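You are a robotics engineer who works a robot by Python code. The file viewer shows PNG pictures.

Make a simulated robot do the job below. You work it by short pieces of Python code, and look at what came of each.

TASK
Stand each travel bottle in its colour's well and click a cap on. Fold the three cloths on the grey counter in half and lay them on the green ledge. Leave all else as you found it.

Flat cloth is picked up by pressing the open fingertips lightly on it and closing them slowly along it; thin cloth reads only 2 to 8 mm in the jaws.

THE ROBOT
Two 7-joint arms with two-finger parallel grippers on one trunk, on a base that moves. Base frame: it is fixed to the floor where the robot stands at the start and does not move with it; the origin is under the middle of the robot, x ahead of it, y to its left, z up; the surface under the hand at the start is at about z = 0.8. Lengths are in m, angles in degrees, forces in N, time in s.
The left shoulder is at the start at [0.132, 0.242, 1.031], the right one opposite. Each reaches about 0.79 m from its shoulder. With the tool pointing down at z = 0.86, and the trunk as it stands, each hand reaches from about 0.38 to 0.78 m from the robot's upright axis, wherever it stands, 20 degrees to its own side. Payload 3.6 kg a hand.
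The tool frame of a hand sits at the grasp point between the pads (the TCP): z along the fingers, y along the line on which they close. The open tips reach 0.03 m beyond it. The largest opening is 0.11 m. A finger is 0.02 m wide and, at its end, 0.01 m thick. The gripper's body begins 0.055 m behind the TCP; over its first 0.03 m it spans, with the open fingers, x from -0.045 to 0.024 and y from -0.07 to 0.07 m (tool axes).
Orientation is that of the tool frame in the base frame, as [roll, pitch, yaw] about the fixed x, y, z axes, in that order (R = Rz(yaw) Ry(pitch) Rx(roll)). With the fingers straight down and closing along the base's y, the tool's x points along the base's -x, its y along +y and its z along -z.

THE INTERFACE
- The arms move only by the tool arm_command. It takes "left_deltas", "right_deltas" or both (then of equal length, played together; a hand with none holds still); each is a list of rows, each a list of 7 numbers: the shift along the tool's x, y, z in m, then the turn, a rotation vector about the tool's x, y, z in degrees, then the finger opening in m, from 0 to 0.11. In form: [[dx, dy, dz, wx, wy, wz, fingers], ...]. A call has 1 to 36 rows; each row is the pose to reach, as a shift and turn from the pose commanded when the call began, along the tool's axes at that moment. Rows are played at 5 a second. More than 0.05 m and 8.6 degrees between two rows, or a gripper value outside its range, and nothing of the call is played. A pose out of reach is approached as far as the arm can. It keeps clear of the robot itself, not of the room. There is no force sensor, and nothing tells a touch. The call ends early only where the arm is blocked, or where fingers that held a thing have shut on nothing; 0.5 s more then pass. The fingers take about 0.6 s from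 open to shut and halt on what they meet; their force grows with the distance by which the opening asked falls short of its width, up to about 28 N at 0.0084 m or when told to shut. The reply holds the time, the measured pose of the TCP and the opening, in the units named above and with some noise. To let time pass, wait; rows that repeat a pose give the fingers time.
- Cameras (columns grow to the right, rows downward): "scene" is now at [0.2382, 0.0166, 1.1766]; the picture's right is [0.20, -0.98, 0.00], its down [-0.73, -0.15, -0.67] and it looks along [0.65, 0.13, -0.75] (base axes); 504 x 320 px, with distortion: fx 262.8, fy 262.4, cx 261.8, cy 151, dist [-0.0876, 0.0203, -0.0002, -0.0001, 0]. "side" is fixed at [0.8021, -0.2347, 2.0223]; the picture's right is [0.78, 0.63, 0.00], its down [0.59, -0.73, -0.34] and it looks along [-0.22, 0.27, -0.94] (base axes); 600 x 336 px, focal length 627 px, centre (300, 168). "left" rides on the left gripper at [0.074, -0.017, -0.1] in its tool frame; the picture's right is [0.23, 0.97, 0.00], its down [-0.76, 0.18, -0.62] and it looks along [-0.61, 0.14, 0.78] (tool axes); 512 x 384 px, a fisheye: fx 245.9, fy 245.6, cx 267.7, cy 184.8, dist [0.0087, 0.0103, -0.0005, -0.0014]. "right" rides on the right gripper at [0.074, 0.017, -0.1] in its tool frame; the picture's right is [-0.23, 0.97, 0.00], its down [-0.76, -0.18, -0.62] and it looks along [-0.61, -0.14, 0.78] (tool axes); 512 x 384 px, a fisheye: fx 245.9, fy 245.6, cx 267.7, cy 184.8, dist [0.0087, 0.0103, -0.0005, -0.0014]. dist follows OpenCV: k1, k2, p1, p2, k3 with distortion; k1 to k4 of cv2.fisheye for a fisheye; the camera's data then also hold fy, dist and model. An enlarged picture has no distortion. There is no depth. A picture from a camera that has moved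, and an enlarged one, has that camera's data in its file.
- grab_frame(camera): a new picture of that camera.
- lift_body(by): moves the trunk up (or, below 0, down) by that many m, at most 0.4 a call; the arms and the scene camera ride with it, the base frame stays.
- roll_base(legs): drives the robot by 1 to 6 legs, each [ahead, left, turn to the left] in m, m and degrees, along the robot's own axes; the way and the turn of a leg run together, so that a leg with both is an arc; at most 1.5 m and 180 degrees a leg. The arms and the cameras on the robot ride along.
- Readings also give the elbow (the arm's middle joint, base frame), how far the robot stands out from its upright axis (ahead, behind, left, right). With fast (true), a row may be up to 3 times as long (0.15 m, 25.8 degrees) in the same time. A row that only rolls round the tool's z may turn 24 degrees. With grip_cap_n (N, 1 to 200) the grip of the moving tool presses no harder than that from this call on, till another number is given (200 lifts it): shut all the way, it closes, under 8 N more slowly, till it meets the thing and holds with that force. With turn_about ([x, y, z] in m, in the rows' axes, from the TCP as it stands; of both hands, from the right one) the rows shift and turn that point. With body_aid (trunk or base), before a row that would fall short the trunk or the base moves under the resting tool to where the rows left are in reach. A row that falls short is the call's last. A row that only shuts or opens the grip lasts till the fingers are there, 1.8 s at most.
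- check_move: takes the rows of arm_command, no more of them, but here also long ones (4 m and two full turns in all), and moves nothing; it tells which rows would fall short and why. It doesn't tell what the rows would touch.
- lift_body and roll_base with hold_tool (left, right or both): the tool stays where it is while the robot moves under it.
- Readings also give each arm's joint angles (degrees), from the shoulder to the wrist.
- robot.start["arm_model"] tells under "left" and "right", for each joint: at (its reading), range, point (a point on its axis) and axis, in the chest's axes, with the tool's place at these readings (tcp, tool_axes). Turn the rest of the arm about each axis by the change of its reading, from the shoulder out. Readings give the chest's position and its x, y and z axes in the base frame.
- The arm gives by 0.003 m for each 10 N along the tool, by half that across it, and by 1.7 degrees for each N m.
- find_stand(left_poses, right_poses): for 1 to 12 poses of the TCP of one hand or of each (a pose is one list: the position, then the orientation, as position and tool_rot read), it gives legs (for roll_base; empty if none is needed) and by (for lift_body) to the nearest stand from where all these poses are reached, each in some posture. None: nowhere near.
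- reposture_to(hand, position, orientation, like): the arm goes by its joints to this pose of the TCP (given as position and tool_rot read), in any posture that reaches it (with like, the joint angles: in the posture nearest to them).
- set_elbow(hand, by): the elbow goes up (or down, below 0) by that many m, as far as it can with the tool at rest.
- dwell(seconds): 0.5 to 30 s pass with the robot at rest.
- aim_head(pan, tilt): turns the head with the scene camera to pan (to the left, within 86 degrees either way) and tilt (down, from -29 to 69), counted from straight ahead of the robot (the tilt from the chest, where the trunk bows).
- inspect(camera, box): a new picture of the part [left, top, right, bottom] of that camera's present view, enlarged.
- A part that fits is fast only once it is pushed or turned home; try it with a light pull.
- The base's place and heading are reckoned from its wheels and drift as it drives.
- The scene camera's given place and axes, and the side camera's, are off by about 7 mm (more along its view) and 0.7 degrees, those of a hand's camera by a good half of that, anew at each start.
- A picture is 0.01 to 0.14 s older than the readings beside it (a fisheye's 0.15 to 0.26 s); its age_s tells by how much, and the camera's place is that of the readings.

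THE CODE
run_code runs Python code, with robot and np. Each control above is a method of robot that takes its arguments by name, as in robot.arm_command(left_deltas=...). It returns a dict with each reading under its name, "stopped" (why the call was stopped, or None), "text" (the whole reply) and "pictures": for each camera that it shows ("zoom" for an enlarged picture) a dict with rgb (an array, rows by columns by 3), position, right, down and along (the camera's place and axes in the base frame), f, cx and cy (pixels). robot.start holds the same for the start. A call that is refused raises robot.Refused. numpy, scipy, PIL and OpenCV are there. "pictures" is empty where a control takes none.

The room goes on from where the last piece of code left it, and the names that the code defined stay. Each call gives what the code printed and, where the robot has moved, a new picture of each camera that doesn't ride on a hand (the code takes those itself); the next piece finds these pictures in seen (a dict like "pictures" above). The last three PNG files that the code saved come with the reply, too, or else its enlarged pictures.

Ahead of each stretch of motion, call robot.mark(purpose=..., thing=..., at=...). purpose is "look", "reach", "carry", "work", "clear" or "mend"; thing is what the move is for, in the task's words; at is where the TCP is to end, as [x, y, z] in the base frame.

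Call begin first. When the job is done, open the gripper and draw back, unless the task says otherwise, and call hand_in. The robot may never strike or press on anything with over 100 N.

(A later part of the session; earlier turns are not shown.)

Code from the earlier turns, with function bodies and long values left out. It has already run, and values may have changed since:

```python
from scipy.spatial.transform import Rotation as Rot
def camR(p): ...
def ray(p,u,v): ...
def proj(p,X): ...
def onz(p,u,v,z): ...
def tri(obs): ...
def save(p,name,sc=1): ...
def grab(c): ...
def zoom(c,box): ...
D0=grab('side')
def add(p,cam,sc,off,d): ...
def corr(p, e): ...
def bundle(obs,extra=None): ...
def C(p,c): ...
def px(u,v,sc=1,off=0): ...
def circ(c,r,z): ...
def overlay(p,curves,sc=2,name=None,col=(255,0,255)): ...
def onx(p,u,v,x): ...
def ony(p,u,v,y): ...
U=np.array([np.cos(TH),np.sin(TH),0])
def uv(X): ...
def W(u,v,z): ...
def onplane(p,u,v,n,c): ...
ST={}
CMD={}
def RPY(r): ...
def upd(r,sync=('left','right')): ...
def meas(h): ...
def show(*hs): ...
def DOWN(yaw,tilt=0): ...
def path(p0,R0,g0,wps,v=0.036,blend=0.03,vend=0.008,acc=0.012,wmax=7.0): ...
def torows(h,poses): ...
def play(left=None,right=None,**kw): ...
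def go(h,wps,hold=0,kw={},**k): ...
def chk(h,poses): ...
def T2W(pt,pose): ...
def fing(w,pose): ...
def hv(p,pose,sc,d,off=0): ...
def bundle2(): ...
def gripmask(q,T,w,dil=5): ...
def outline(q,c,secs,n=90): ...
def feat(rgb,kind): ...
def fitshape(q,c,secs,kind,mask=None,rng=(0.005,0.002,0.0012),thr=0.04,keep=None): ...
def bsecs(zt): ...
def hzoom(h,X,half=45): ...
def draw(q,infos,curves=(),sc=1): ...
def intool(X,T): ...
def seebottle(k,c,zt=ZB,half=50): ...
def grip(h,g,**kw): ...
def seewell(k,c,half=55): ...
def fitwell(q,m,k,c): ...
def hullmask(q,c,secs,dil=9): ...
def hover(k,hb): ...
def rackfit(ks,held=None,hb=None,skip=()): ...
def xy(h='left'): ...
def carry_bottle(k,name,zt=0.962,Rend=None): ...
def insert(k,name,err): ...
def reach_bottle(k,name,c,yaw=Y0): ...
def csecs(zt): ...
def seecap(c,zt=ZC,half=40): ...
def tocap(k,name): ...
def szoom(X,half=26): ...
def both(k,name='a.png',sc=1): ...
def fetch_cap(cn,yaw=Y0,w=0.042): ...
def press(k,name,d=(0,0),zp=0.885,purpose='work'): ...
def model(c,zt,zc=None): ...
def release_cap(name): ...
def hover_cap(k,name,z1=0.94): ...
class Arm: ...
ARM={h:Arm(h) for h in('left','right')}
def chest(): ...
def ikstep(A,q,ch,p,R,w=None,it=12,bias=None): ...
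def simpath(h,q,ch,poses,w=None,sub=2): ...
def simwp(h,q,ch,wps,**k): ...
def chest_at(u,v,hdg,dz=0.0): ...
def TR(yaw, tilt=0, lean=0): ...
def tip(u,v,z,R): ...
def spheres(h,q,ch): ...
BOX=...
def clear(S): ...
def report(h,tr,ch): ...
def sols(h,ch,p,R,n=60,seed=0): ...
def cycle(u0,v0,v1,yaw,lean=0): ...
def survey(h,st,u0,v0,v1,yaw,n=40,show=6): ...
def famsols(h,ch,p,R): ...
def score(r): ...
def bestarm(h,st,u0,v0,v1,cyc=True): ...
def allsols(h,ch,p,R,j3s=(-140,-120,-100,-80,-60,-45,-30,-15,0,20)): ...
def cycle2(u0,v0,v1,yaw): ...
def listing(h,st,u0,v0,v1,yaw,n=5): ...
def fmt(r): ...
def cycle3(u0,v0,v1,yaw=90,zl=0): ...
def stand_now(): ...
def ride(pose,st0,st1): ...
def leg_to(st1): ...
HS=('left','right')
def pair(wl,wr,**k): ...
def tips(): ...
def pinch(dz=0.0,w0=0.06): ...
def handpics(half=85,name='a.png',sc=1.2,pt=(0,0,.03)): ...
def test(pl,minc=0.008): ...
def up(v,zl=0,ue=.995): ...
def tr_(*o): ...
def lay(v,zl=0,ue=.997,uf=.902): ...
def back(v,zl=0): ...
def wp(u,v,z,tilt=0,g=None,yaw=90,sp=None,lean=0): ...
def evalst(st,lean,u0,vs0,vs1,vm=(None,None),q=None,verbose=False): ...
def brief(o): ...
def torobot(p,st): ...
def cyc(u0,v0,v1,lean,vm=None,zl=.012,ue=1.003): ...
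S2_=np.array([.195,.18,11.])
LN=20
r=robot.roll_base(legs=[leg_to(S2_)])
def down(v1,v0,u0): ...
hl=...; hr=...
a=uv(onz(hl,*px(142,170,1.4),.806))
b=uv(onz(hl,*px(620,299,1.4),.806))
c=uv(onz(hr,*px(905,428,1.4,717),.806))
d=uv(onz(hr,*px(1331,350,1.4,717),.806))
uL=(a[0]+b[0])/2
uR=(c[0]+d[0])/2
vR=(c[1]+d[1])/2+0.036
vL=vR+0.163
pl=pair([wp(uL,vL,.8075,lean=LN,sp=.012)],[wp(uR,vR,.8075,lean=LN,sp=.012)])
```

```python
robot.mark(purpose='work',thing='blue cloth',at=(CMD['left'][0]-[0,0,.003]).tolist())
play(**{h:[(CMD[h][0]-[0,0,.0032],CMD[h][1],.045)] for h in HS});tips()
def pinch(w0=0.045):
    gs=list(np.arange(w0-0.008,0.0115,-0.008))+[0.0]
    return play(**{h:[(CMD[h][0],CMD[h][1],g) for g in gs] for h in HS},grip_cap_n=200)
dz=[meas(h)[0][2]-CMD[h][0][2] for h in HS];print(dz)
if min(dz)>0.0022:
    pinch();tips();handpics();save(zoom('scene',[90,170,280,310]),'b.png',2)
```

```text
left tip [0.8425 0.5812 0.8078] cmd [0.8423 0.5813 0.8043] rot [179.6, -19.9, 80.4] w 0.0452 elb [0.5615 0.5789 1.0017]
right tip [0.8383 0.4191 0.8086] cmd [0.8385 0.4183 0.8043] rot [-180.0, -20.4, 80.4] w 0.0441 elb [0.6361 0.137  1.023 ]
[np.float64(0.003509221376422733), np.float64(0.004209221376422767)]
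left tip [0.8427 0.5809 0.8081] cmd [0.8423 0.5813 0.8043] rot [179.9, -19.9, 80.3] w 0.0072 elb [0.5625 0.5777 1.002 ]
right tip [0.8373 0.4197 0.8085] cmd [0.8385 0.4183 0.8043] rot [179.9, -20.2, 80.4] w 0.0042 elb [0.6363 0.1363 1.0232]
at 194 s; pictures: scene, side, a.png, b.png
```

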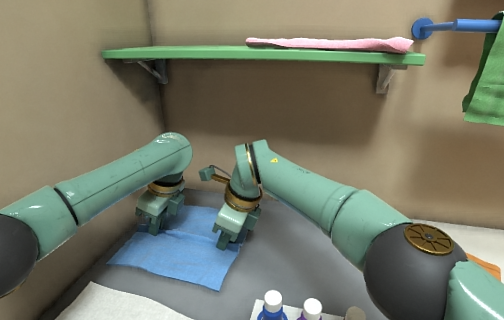

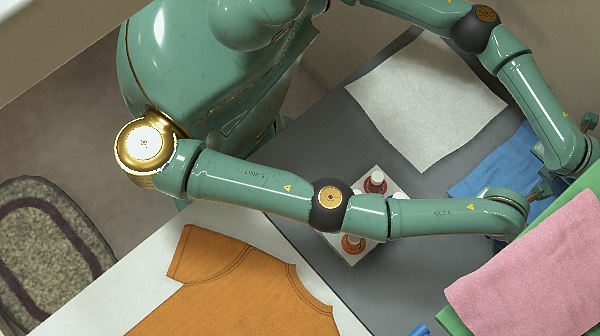

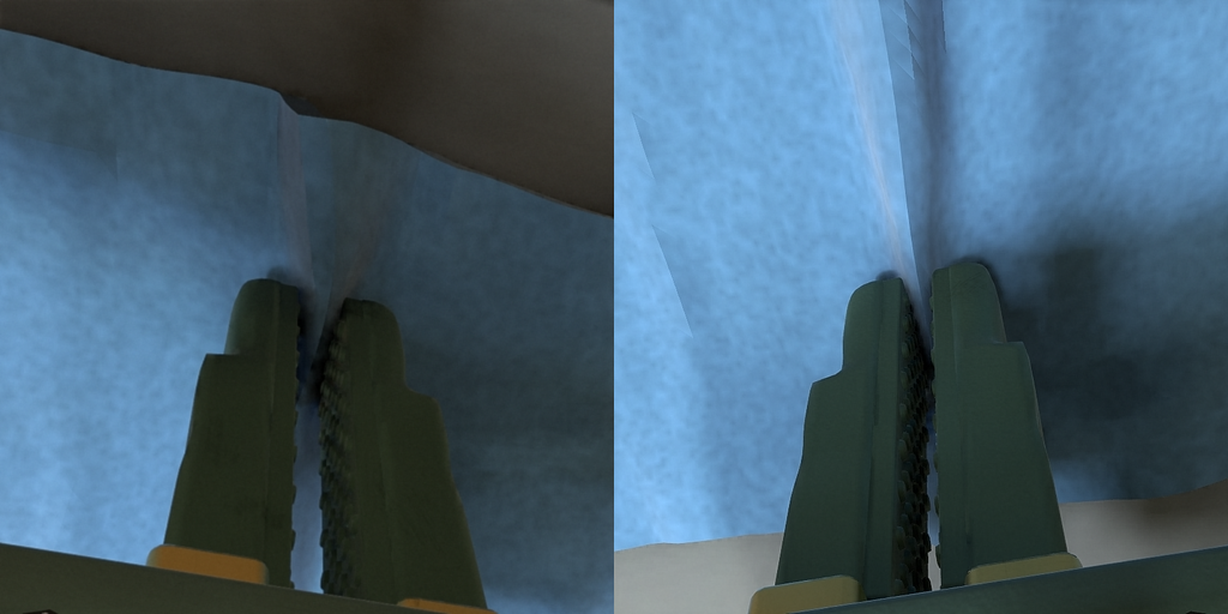

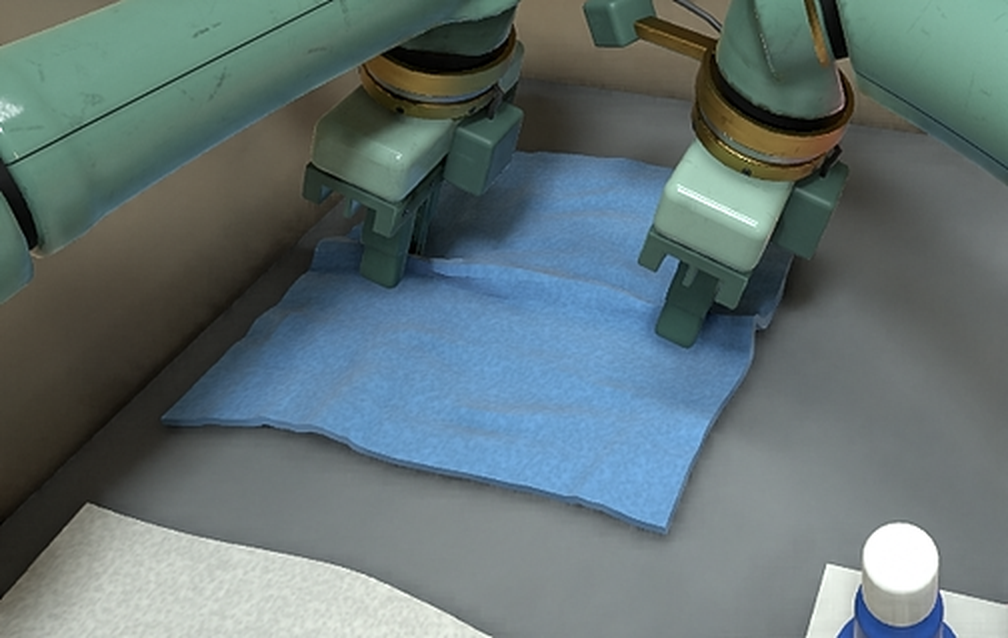

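```python
robot.mark(purpose='work',thing='blue cloth',at=tip(.81,vL-.12,.97,TR(90,7,LN)).tolist())
def lift(u0,v0): return [wp(u0,v0-.004,.83,lean=LN,sp=.014),wp(.83,v0-.06,.90,2,lean=LN,sp=.022),wp(.81,v0-.13,.965,7,lean=LN,sp=.025)]
pl=pair(lift(uL,vL),lift(uR,vR),blend=.025)
if test(pl,.008):
    play(**pl);tips()
    zz=C(zoom('scene',[150,130,380,300]),'scene');save(zz,'b.png',2);handpics(130,pt=(0,0,.07),sc=1)
```

```text
sim left 11 [122, 15, -86, 69, 135, -142, 6] {'err': 0.0, 'rot': 0.0, 'jm': [48, 38, 61, 50, 29, 22, 144], 'wallL': 0.02, 'ledge': 0.024}
 sim right 11 [123, 19, -87, 79, -106, 94, -47] {'err': 0.0, 'rot': 0.0, 'jm': [47, 7, 57, 22, 58, 70, 106], 'ledge': 0.024}
 check: every row is in reach
left tip [0.8099 0.4516 0.9651] cmd [0.81   0.4513 0.965 ] rot [172.5, -20.0, 82.7] w 0.0057 elb [0.5642 0.555  1.109 ]
right tip [0.8098 0.289  0.9655] cmd [0.81   0.2883 0.965 ] rot [172.4, -19.8, 83.2] w 0.0042 elb [ 0.6755 -0.048   1.1109]
at 199 s; pictures: scene, side, b.png, a.png
```

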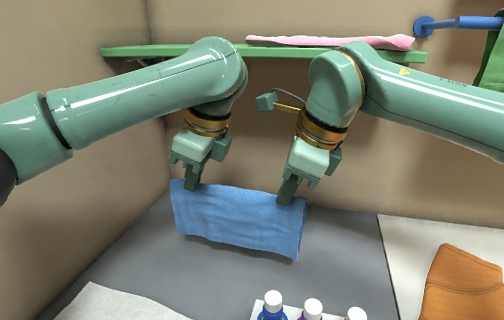

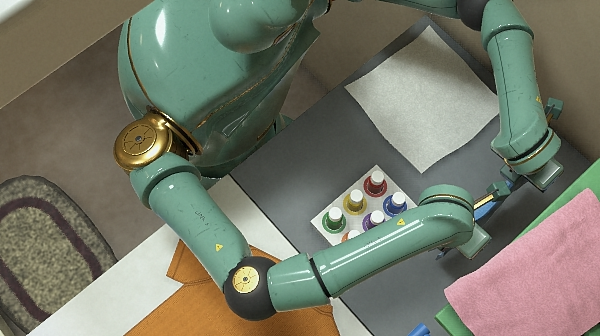

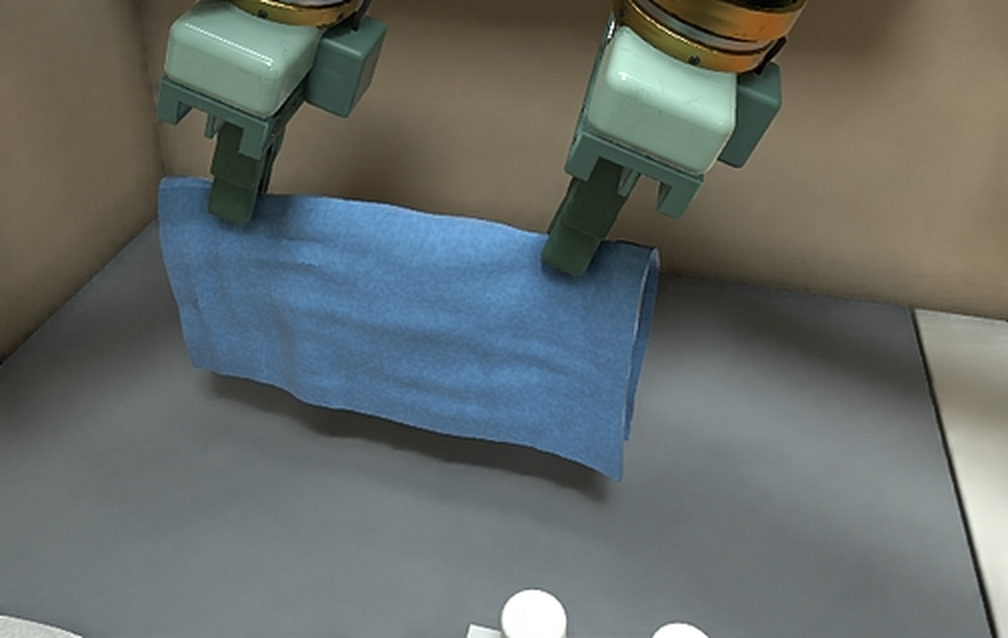

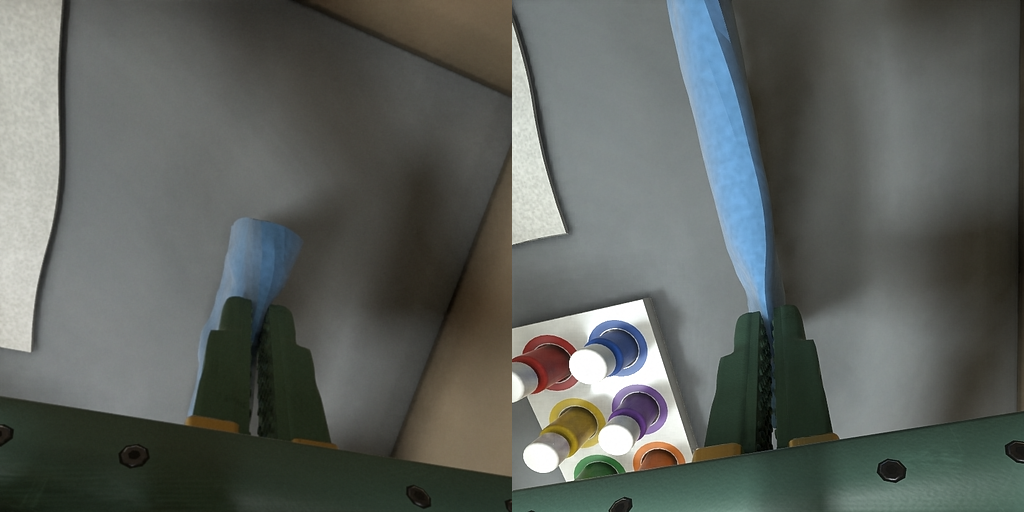

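```python
for n,(u,v) in dict(NL=(194,367),NR=(622,482),FR=(629,440),Nmid=(400,425),topL=(160,180),topR=(655,248)).items():
    print(n,[uv(onplane(zz,*px(u,v,2),U,x)).round(3) for x in(.807,.82)])
k=dict(lean=LN)
def up(vm,v1,zt,ue): return [wp(.805,vm,1.06,17,**k),wp(.81,vm,1.2,42,**k),wp(.835,vm,zt,72,**k),wp(ue,v1,zt,95,**k)]
vL,vR=.446,.282
for ue in(1.003,.997):
    pl=pair(up(.42,vL,1.345,ue),up(.256,vR,1.345,ue),v=.032,blend=.05)
    if test(pl): break
else: raise Exception('no plan')
robot.mark(purpose='carry',thing='blue cloth',at=tip(.905,vL,1.233,TR(90,62,LN)).tolist())
play(**pl);tips()
hl=hzoom('left',T2W([0,0,.04],meas('left')),150);hr=hzoom('right',T2W([0,0,.04],meas('right')),150);save(np.hstack([hl['rgb'],hr['rgb']]),'a.png',1.2)
zz=C(zoom('scene',[130,0,400,110]),'scene');save(zz,'b.png',2)
```

```text
NL [array([0.807, 0.494, 0.854]), array([0.82 , 0.503, 0.841])]
NR [array([0.807, 0.256, 0.827]), array([0.82 , 0.256, 0.813])]
FR [array([0.807, 0.254, 0.856]), array([0.82 , 0.254, 0.843])]
Nmid [array([0.807, 0.375, 0.838]), array([0.82 , 0.379, 0.825])]
topL [array([0.807, 0.496, 0.972]), array([0.82 , 0.505, 0.964])]
topR [array([0.807, 0.249, 0.97 ]), array([0.82 , 0.249, 0.962])]
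 sim left 19 [136, -5, -76, 25, 40, -56, -21] {'err': 0.0, 'rot': 0.0, 'jm': [29, 18, 60, 23, 25, 21, 151], 'wallL': 0.044, 'ledge': 0.019}
 sim right 19 [139, 8, -86, 49, -150, 49, -48] {'err': 0.0, 'rot': 0.0, 'jm': [14, 31, 60, 47, 14, 64, 119], 'ledge': 0.018}
 check: every row is in reach
left tip [1.0031 0.4452 1.3451] cmd [1.003 0.446 1.345] rot [85.4, 1.7, 100.0] w 0.0053 elb [0.5561 0.4429 1.1831]
right tip [1.0029 0.2842 1.3454] cmd [1.003 0.282 1.345] rot [85.5, 2.1, 100.6] w 0.0038 elb [0.6359 0.0062 1.196 ]
at 204 s; pictures: scene, side, a.png, b.png
```

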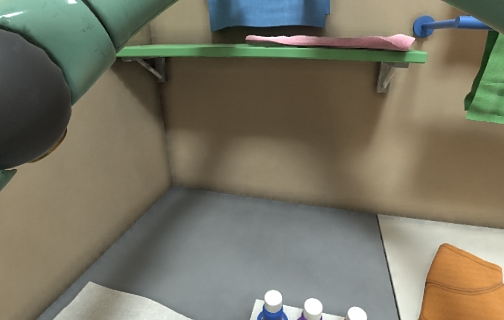

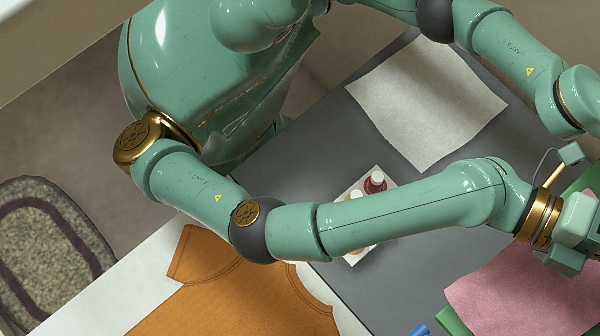

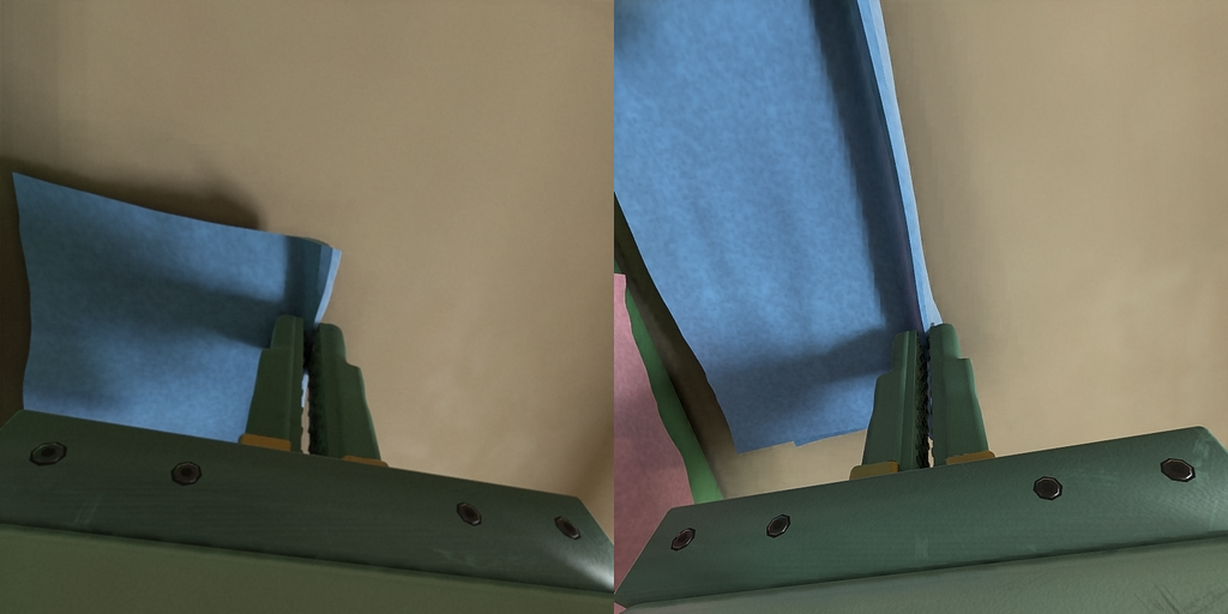

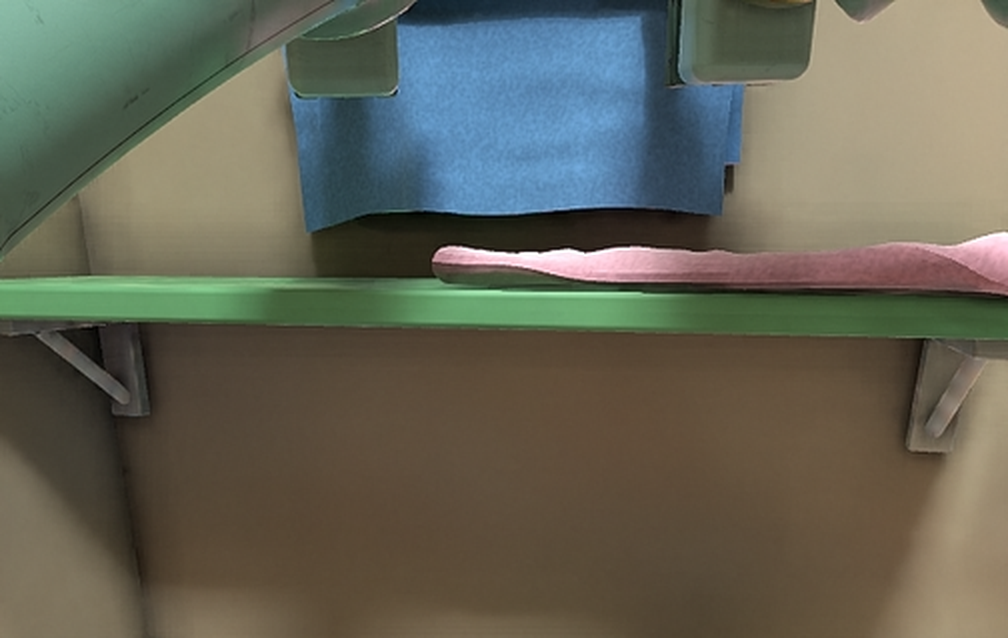

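```python
def lay(v,zl,ue=1.003,uf=.905,z0=1.315): return [wp(ue,v,z0+zl*.3,90,sp=.016,**k),wp(ue-.046,v,1.266+zl*.7,75,sp=.016,**k),wp(uf,v,1.221+zl,62,sp=.016,**k)]
pl=pair(lay(vL,.007),lay(vR,.021),blend=.015)
if test(pl):
    play(**pl);tips();handpics(150,pt=(0,0,.06))
    save(zoom('side',[420,130,600,336]),'b.png',1.5)
```

```text
sim left 10 [131, 13, -67, 66, 79, -112, -11] {'err': 0.0, 'rot': 0.0, 'jm': [34, 20, 70, 27, 85, 52, 152], 'wallL': 0.059, 'ledge': 0.025}
 sim right 10 [146, 15, -88, 71, -130, 81, -52] {'err': 0.0, 'rot': 0.0, 'jm': [24, 31, 59, 49, 17, 83, 119], 'ledge': 0.035}
 check: every row is in reach
left tip [0.905  0.4457 1.2283] cmd [0.905 0.446 1.228] rot [116.3, -9.4, 98.0] w 0.0049 elb [0.5479 0.5388 1.165 ]
right tip [0.9048 0.2828 1.2416] cmd [0.905 0.282 1.242] rot [116.3, -9.2, 98.2] w 0.0038 elb [ 0.623  -0.0376  1.2191]
at 207 s; pictures: scene, side, a.png, b.png
```

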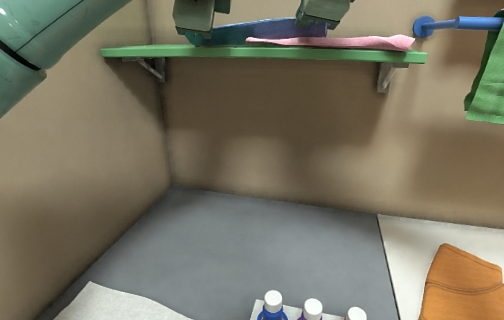

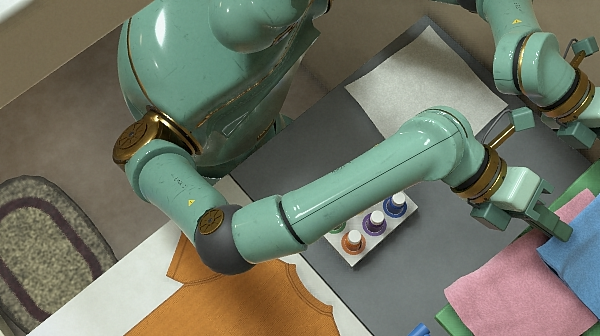

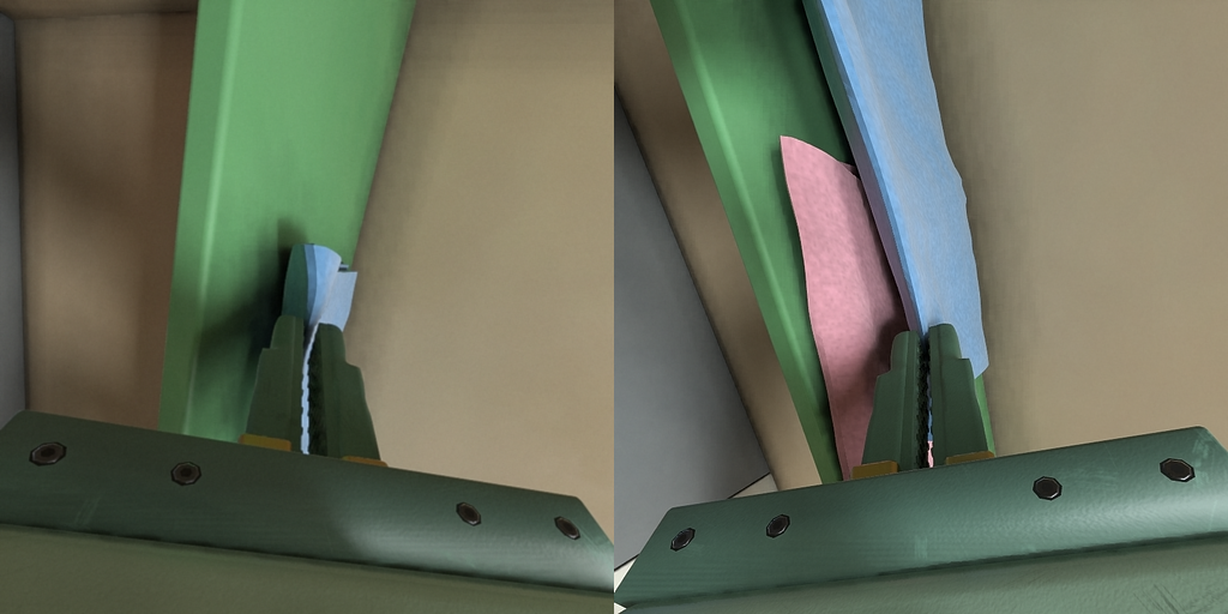

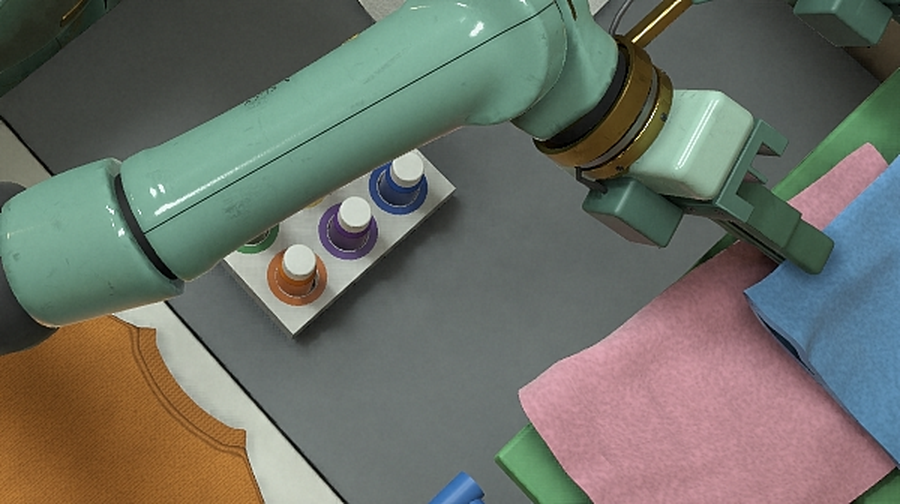

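```python
robot.mark(purpose='clear',thing='blue cloth',at=tip(.83,vL-.02,1.26,TR(90,55,LN)).tolist())
play(**{h:[(CMD[h][0],CMD[h][1],0.02)] for h in HS})
def back(v,zl): return [wp(.868,v-.012,1.228+zl,62,sp=.014,**k),wp(.83,v-.03,1.265,55,sp=.025,**k)]
pl=pair(back(vL,.007),back(vR,.021),blend=.015)
if test(pl):
    play(**pl);tips()
    hl=hzoom('left',W(.96,.44,1.2),75);hr=hzoom('right',W(.96,.29,1.2),90);save(np.hstack([hl['rgb'],hr['rgb']]),'a.png',1.3)
    zd=C(zoom('side',[420,170,600,336]),'side');save(zd,'b.png',1.4)
    save(zoom('scene',[150,10,440,90]),'c.png',2)
```

```text
sim left 6 [141, 12, -68, 69, 103, -132, 2] {'err': 0.0, 'rot': 0.0, 'jm': [29, 35, 78, 67, 61, 32, 164], 'wallL': 0.046}
 sim right 6 [154, 20, -86, 79, -123, 94, -54] {'err': 0.0, 'rot': 0.0, 'jm': [16, 39, 59, 65, 34, 70, 118]}
 check: every row is in reach
left tip [0.8295 0.416  1.2652] cmd [0.83  0.416 1.265] rot [123.2, -11.5, 96.9] w 0.0201 elb [0.5261 0.5281 1.207 ]
right tip [0.8297 0.2526 1.2654] cmd [0.83  0.252 1.265] rot [123.3, -11.3, 97.0] w 0.0198 elb [ 0.5949 -0.0706  1.2482]
at 209 s; pictures: scene, side, a.png, b.png, c.png
```

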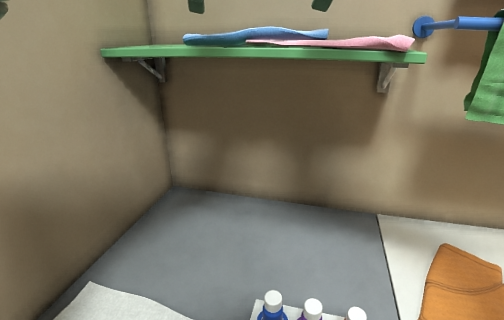

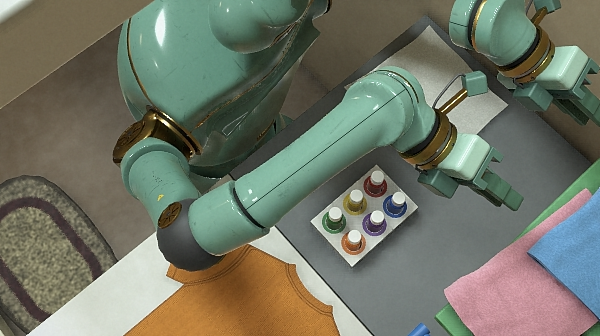

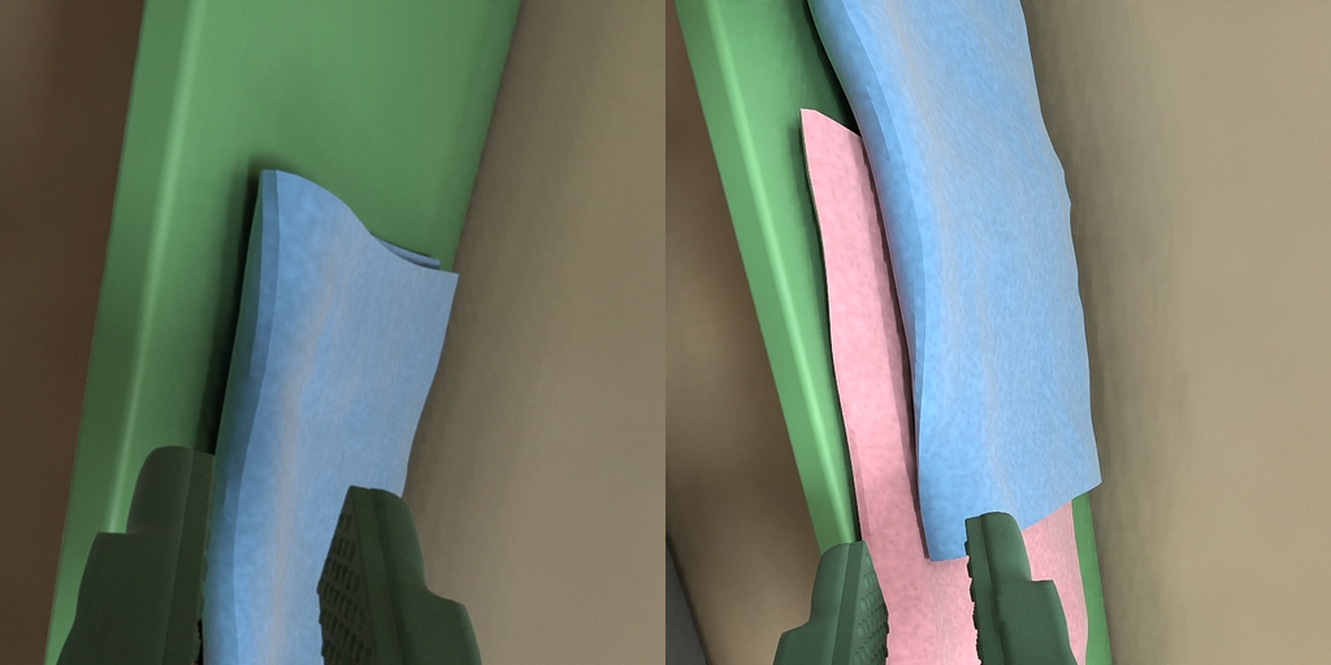

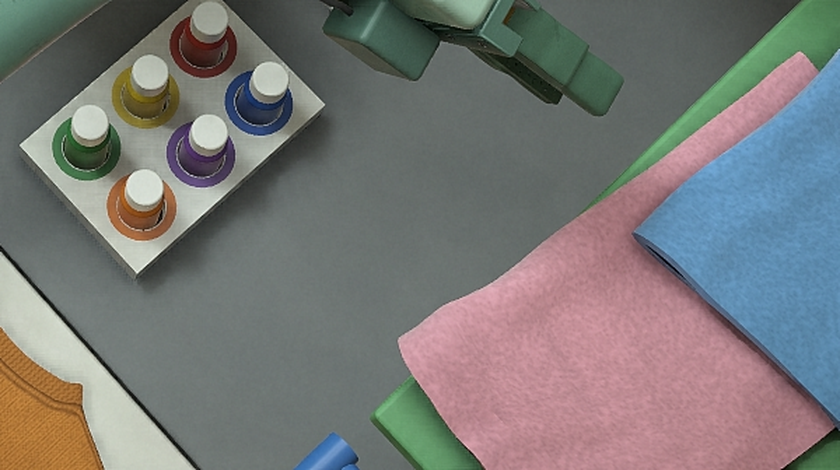

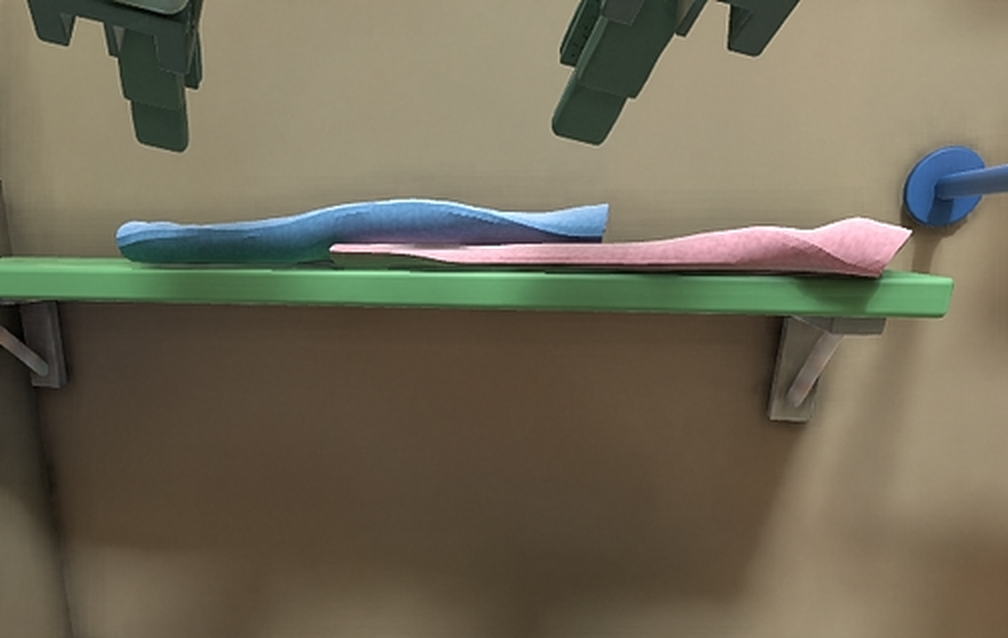

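```python
qnow={h:np.array(ST[h+'_joint angles']) for h in HS};s0=stand_now()
BOX['wallL']=([-1,.652,0],[2,2,3])
kw_=dict(lean=LN,yaw=87)
PK={'left':(.552,.58),'right':(.543,.417)}
def drive_clear(q,a,b,n=6):
    out={}
    for h in HS:
        cl=[clear(spheres(h,q[h],chest_at(*(a+(b-a)*f)))) for f in np.linspace(0,1,n)]
        out[h]={k:round(float(min(c[k] for c in cl)),3) for k in BOX if min(c[k] for c in cl)<.05}
    return out
def pickeval(st):
    st=np.array(st,float);ch=chest_at(*st);o={};Q={}
    for h in HS:
        u,v=PK[h];tr=simwp(h,qnow[h],ch,[wp(u+.01,v-.05,1.0,12,**kw_),wp(u,v,.86,**kw_),wp(u,v,.808,**kw_),wp(u,v-.005,.84,**kw_),wp(u+.01,v-.04,.97,8,**kw_)],sub=1)
        r=report(h,tr,ch);o[h]=(float(r['err']),float(r.get('wallL',.06)),int(min(r['jm'])),float(r.get('rack',.06)));Q[h]=tr[-1][0]
    return o,Q,drive_clear(qnow,s0,st)['left']
for st in[(0,.05,25),(0,.08,22),(0,.1,18),(0,.06,20),(.03,.05,25),(-.03,.12,15)]:
    o,Q,d=pickeval(st);print(st,o,d)
o,Q,d=pickeval((0,.07,21))
for st in[(.195,.2,13),(.195,.22,11),(.195,.22,13),(.195,.24,10),(.195,.24,12),(.195,.26,9),(.195,.2,16)]:
    ch=chest_at(*st);o={}
    for h,v in(('left',.572),('right',.409)):
        tr=simwp(h,qnow[h],ch,[wp(.9,v-.05,1.35,75,**k),wp(1.0,v,1.345,97,**k)],sub=1);q=tr[-1][0];r0=report(h,tr[-1:],ch)
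        r=report(h,simwp(h,q,ch,lay(v,.02,1.0)+[wp(.868,v-.012,1.25,62,**k)],sub=1),ch);o[h]=(float(r0['err']),float(r0.get('wallL',.06)),'|',float(r['err']),float(r.get('wallL',.06)),np.round(q).astype(int).tolist())
    print(st,o)
```

```text
(0, 0.05, 25) {'left': (0.0, 0.017, 26, 0.06), 'right': (0.0, 0.06, 17, 0.027)} {}
(0, 0.08, 22) {'left': (0.0, 0.017, 22, 0.06), 'right': (0.0, 0.06, 17, 0.027)} {}
(0, 0.1, 18) {'left': (0.0, 0.008, 20, 0.06), 'right': (0.0, 0.06, 17, 0.025)} {}
(0, 0.06, 20) {'left': (0.0, 0.017, 22, 0.06), 'right': (0.0, 0.06, 12, 0.026)} {}
(0.03, 0.05, 25) {'left': (0.0, 0.017, 22, 0.06), 'right': (0.0, 0.06, 17, 0.027)} {}
(-0.03, 0.12, 15) {'left': (0.0, 0.009, 20, 0.06), 'right': (0.0, 0.06, 14, 0.026)} {}
(0.195, 0.2, 13) {'left': (0.0, 0.025, '|', 0.0, -0.022, [135, 0, -72, 19, 40, -41, -33]), 'right': (0.0106, 0.06, '|', 0.0435, 0.06, [139, -20, -88, 6, -136, 34, -58])}
(0.195, 0.22, 11) {'left': (0.0, 0.025, '|', 0.0, -0.037, [133, 7, -73, 32, 38, -50, -25]), 'right': (0.008, 0.06, '|', 0.0457, 0.06, [139, -16, -89, 15, -140, 37, -53])}
(0.195, 0.22, 13) {'left': (0.0, 0.025, '|', 0.0, -0.032, [135, -1, -74, 20, 39, -44, -29]), 'right': (0.0, 0.06, '|', 0.0, 0.06, [139, -11, -87, 21, -145, 40, -51])}
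(0.195, 0.24, 10) {'left': (0.0, 0.025, '|', 0.0, -0.049, [133, 8, -74, 36, 37, -54, -21]), 'right': (0.0, 0.06, '|', 0.0, 0.06, [139, -15, -84, 15, -141, 36, -57])}
(0.195, 0.24, 12) {'left': (0.0, 0.025, '|', 0.0, -0.044, [134, 2, -75, 27, 38, -49, -24]), 'right': (0.0, 0.06, '|', 0.0, 0.06, [139, -6, -88, 31, -148, 43, -48])}
(0.195, 0.26, 9) {'left': (0.0, 0.015, '|', 0.0, -0.058, [133, 8, -75, 39, 37, -58, -18]), 'right': (0.0, 0.06, '|', 0.0, 0.06, [139, -9, -86, 27, -145, 40, -51])}
(0.195, 0.2, 16) {'left': (0.011, 0.025, '|', 0.0486, 0.025, [136, -9, -79, 6, 48, -33, -38]), 'right': (0.0, 0.06, '|', 0.0, 0.06, [139, -8, -90, 25, -148, 43, -49])}
at 209 s; pictures: none, as the robot has not moved
```

```python
def swivel(h,q,ch,j3):
    A=ARM[h];p,R,_,_=A.fk(q,ch);w=np.ones(7);w[2]=0;q=q.copy()
    for x in np.linspace(q[2],j3,15):
        q[2]=x;q,ep,er=ikstep(A,q,ch,p,R,w=w)
    return q,ep
SW=np.array([0.0,.075,21.5]);SL=np.array([.195,.225,12.5])
o,Q,d=pickeval(SW);print(o,d,leg_to(SW))
chW=chest_at(*SW);chL=chest_at(*SL)
for um in(.93,1.0):
  q2={}
  for h,v in(('left',.572),('right',.409)):
    g=wp(um,v,1.36,88 if um<1 else 96,**k);p,R=ride(g,SL,SW);u,vv=PK[h]
    tr=simwp(h,Q[h],chW,[wp(u+.05,vv-.03,1.15,45,**kw_),(p,R,None)],sub=1);q2[h]=tr[-1][0];print(um,h,uv(p+R.apply([0,0,.03])),np.round(q2[h]).astype(int).tolist(),fmt(report(h,tr,chW)))
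  for j3 in(-45,-25,-5):
    q=dict(q2);q['left'],ep=swivel('left',q2['left'],chW,j3);e0=ARM['left'].fk(q2['left'],chW)[2][3];e1=ARM['left'].fk(q['left'],chW)[2][3]
    print('  j3',j3,round(ep,4),'elbow dz',round(e1[2]-e0[2],3),np.round(q['left']).astype(int).tolist(),drive_clear(q,SW,SL))
    for h,v in(('left',.572),('right',.409)):
        r=report(h,simwp(h,q[h],chL,[wp(1.0,v,1.35,95,**k)]+lay(v,.02,1.0)+[wp(.868,v-.012,1.25,62,**k),wp(.83,v-.06,1.28,55,**k)],sub=1),chL)
        if h=='left' or j3==-45: print('      ',h,fmt(r))
overlay(C(D0,'side'),[circ(W(*SW[:2],0),.3,.05),circ([0,0],.3,.05)],1.6,'a.png');None
```

```text
{'left': (0.0, 0.017, 22, 0.06), 'right': (0.0, 0.06, 17, 0.027)} {} [-0.22008018990027556, -0.04594838989973612, 10.700000000000001]
0.93 left [0.6717 0.5327 1.36  ] [132, 12, -56, 52, 47, -78, -29] {'err': 0.0, 'rot': 0.0, 'jm': [38, 35, 76, 50, 45, 23, 140], 'wallL': 0.036}
0.93 right [0.6972 0.3717 1.36  ] [149, -3, -92, 44, -139, 61, -50] {'err': 0.0, 'rot': 0.0, 'jm': [21, 20, 53, 42, 25, 68, 122]}
  j3 -45 0.0 elbow dz -0.014 [128, 9, -45, 52, 39, -81, -34] {'left': {'wallL': 0.017}, 'right': {}}
       left {'err': 0.0, 'rot': 0.0, 'jm': [37, 20, 95, 17, 88, 13, 133], 'wallL': 0.01, 'ledge': 0.035}
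       right {'err': 0.0, 'rot': 0.0, 'jm': [15, 8, 55, 11, 24, 71, 111], 'ledge': 0.035}
  j3 -25 0.0 elbow dz -0.035 [123, 1, -25, 52, 25, -83, -43] {'left': {'wallL': 0.025}, 'right': {}}
       left {'err': 0.0, 'rot': 0.0, 'jm': [39, 8, 113, 17, 123, 15, 126], 'wallL': 0.025, 'ledge': 0.035}
  j3 -5 0.0 elbow dz -0.046 [120, -8, -5, 52, 8, -81, -55] {'left': {'wallL': 0.025}, 'right': {}}
       left {'err': 0.0, 'rot': 0.0, 'jm': [41, 0, 133, 17, 144, 23, 116], 'wallL': 0.025, 'ledge': 0.035}
1.0 left [0.7408 0.5437 1.36  ] [135, -3, -63, 17, 34, -45, -36] {'err': 0.0051, 'rot': 0.3, 'jm': [35, 20, 76, 15, 45, 23, 133], 'wallL': 0.036}
1.0 right [0.7663 0.3827 1.36  ] [141, -18, -87, 5, -130, 35, -65] {'err': 0.0077, 'rot': 0.1, 'jm': [24, 5, 52, 3, 25, 68, 107]}
  j3 -45 0.0 elbow dz -0.003 [133, -4, -45, 17, 20, -45, -40] {'left': {'wallL': 0.025}, 'right': {}}
       left {'err': 0.0002, 'rot': 0.0, 'jm': [35, 15, 102, 9, 104, 11, 130], 'wallL': 0.025, 'ledge': 0.035}
       right {'err': 0.0006, 'rot': 0.0, 'jm': [14, 7, 55, 9, 28, 72, 110], 'ledge': 0.035}
  j3 -25 0.0 elbow dz -0.006 [132, -7, -25, 17, 3, -45, -44] {'left': {'wallL': 0.025}, 'right': {}}
       left {'err': 0.056, 'rot': 6.6, 'jm': [18, 8, 122, 0, 140, 58, 115], 'wallL': 0.025, 'ledge': 0.049}
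  j3 -5 0.0 elbow dz -0.008 [131, -9, -5, 17, -13, -44, -49] {'left': {'wallL': 0.025}, 'right': {}}
       left {'err': 0.056, 'rot': 6.6, 'jm': [18, 8, 131, 0, 150, 58, 115], 'wallL': 0.025, 'ledge': 0.049}
at 209 s; pictures: a.png
```

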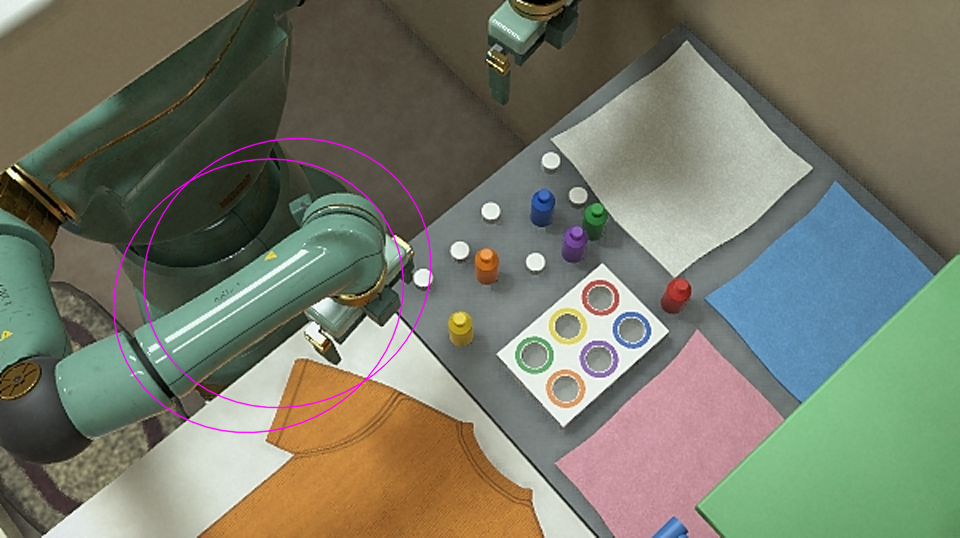

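```python
robot.mark(purpose='reach',thing='white cloth',at=tip(.552,.578,.808,TR(87,0,LN)).tolist())
r=robot.roll_base(legs=[leg_to(SW)]);upd(r);print(stand_now(),r['stopped']);tips()
def down(u,v): return [wp(u+.01,v-.05,1.0,12,g=.045,**kw_),wp(u,v-.005,.855,**kw_)]
pl=pair(down(*PK['left']),down(*PK['right']),blend=.06)
if test(pl,.012):
    play(**pl);tips()
    hl=hzoom('left',W(.55,.56,.805),175);hr=hzoom('right',W(.545,.44,.805),175);save(np.hstack([hl['rgb'],hr['rgb']]),'a.png',1.4)
```

```text
[-0.0025  0.079  21.4   ] None
left tip [0.5741 0.4217 1.2647] cmd [0.5741 0.4217 1.2647] rot [123.2, -11.5, 107.5] w 0.0201 elb [0.2553 0.4752 1.2072]
right tip [0.6038 0.2607 1.2646] cmd [0.6038 0.2607 1.2646] rot [123.3, -11.3, 107.6] w 0.0198 elb [ 0.4329 -0.1002  1.248 ]
 sim left 14 [103, 24, -73, 62, 108, -134, -33] {'err': 0.0, 'rot': 0.0, 'jm': [30, 36, 74, 60, 43, 24, 139], 'wallL': 0.022}
 sim right 14 [111, -4, -88, 58, -112, 87, -30] {'err': 0.0, 'rot': 0.0, 'jm': [17, 19, 59, 56, 42, 66, 120], 'rack': 0.051}
 check: every row is in reach
left tip [0.5514 0.5752 0.855 ] cmd [0.552 0.575 0.855] rot [-178.7, -19.9, 77.1] w 0.0456 elb [0.2705 0.5488 1.0131]
right tip [0.5432 0.4115 0.855 ] cmd [0.543 0.412 0.855] rot [-178.8, -20.0, 77.2] w 0.0433 elb [0.4778 0.0541 1.048 ]
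at 215 s; pictures: scene, side, a.png
```

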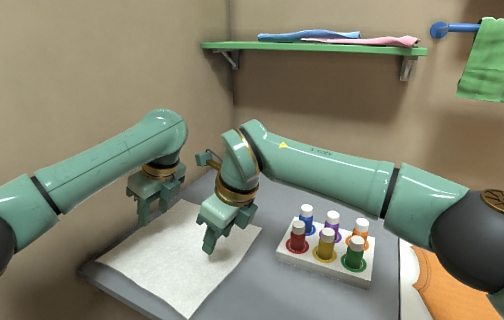

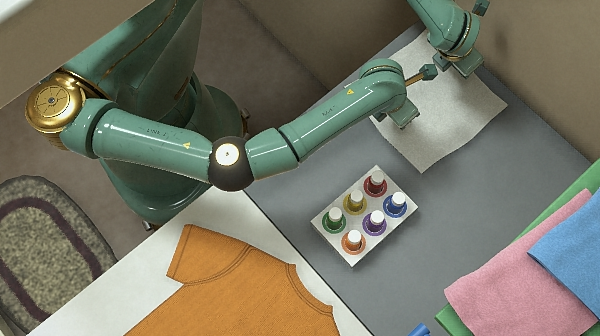

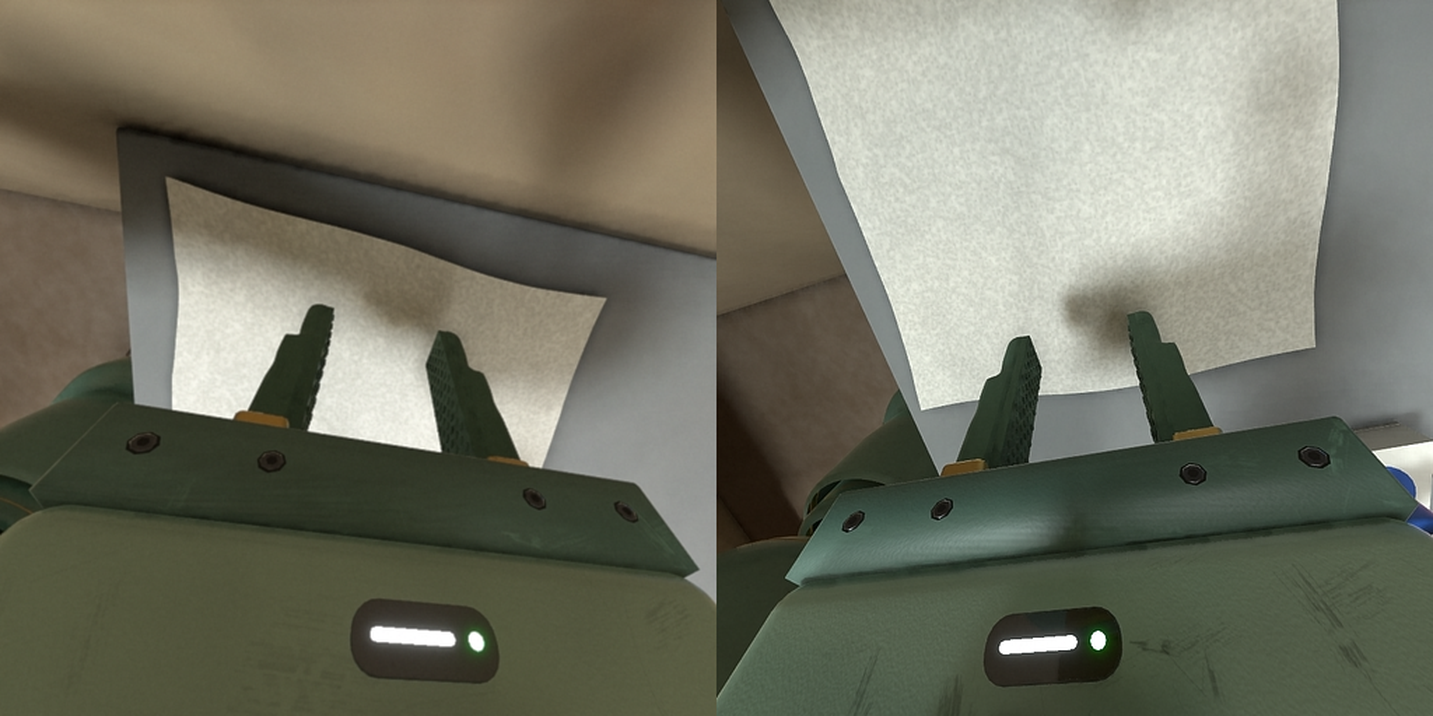

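```python
a=uv(onz(hl,*px(165,177,1.4),.806));b=uv(onz(hl,*px(607,298,1.4),.806));c=uv(onz(hr,*px(922,410,1.4,717),.806));d=uv(onz(hr,*px(1315,347,1.4,717),.806))
print(a,b,c,d,'wall',uv(onz(hl,*px(400,185,1.4),.801)),'corner',uv(onz(hl,*px(117,129,1.4),.801)))
mL=(a+b)/2;mR=(c+d)/2;ang=np.degrees(np.arctan2(b[1]-a[1],b[0]-a[0])+np.arctan2(d[1]-c[1],d[0]-c[0]))/2;print(mL,mR,ang)
vR=mR[1]+0.034;vL=vR+0.163;sl=-np.tan(np.radians(ang))
uR=mR[0]+sl*(vR-mR[1]);uL=mL[0]+sl*(vL-mL[1]);print(uL,vL,uR,vR)
RW=Rot.from_euler('z',ang,degrees=True)*TR(90,0,LN)
pl=pair([(tip(uL,vL,.82,RW),RW,None,.014),(tip(uL,vL,.805,RW),RW,None,.008)],[(tip(uR,vR,.82,RW),RW,None,.014),(tip(uR,vR,.805,RW),RW,None,.008)],blend=.005)
if test(pl,.012):
    play(**pl);tips()
```

```text
[0.4308 0.6308 0.806 ] [0.6853 0.6125 0.806 ] [0.4145 0.387  0.806 ] [0.6697 0.3699 0.806 ] wall [0.5507 0.65   0.801 ] corner [0.4056 0.6488 0.801 ]
[0.558  0.6216 0.806 ] [0.5421 0.3785 0.806 ] -3.972366390870283
0.5548122894911709 0.5754677428454251 0.544460246292182 0.4124677428454251
 sim left 5 [97, 24, -72, 64, 99, -126, -38] {'err': 0.0, 'rot': 0.0, 'jm': [68, 47, 74, 61, 58, 32, 134], 'wallL': 0.021}
 sim right 5 [106, -3, -91, 59, -114, 81, -26] {'err': 0.0, 'rot': 0.0, 'jm': [60, 20, 56, 56, 50, 79, 143], 'rack': 0.017}
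 check: every row is in reach
left tip [0.5546 0.5758 0.8079] cmd [0.5548 0.5755 0.805 ] rot [179.8, -20.4, 76.5] w 0.0433 elb [0.2651 0.5499 0.9841]
right tip [0.5451 0.4126 0.8087] cmd [0.5445 0.4125 0.805 ] rot [179.8, -20.4, 76.4] w 0.0433 elb [0.4787 0.0536 1.022 ]
at 216 s; pictures: scene, side
```

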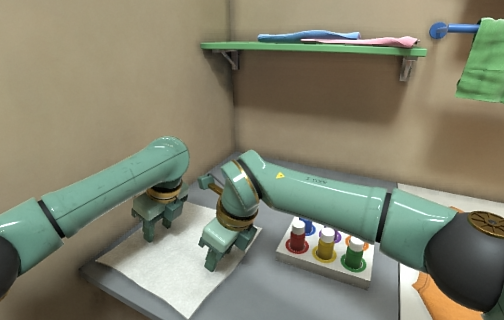

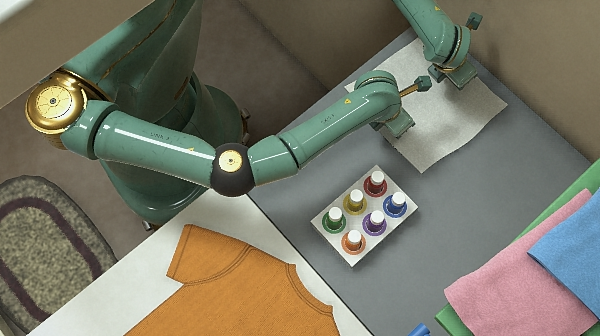

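```python
robot.mark(purpose='work',thing='white cloth',at=tip(.565,vL-.04,.975,TR(90,8,LN)).tolist())
pinch(0.044);tips();handpics(sc=1)
if min(ST[h+'_grip_width'] for h in HS)>0.003:
    def lift(u0,v0): return [(tip(u0,v0-.003,.83,RW),RW,None,.014),(tip(u0,v0-.02,.90,RW),RW,None,.022),wp(.565,v0-.04,.975,8,lean=LN,sp=.025)]
    pl=pair(lift(uL,vL),lift(uR,vR),blend=.025)
    if test(pl,.008):
        play(**pl);tips()
        zz=C(zoom('scene',[70,130,300,300]),'scene');save(zz,'b.png',2)
```

```text
left tip [0.5547 0.5748 0.808 ] cmd [0.5548 0.5755 0.805 ] rot [179.8, -20.1, 76.5] w 0.0046 elb [0.2651 0.5499 0.9841]
right tip [0.5437 0.4126 0.8086] cmd [0.5445 0.4125 0.805 ] rot [179.8, -20.3, 76.8] w 0.0046 elb [0.4787 0.0536 1.022 ]
 sim left 10 [116, 21, -74, 64, 120, -141, -20] {'err': 0.0, 'rot': 0.0, 'jm': [54, 44, 73, 61, 44, 23, 135], 'wallL': 0.022}
 sim right 10 [125, 3, -88, 64, -110, 95, -36] {'err': 0.0, 'rot': 0.0, 'jm': [45, 20, 56, 57, 51, 69, 136], 'rack': 0.021}
 check: every row is in reach
left tip [0.5645 0.5351 0.9747] cmd [0.565  0.5355 0.975 ] rot [171.6, -19.8, 83.5] w 0.0042 elb [0.2743 0.5363 1.083 ]
right tip [0.565  0.3728 0.9762] cmd [0.565  0.3725 0.975 ] rot [171.2, -19.8, 83.1] w 0.0042 elb [0.4806 0.0183 1.1231]
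at 222 s; pictures: scene, side, a.png, b.png
```

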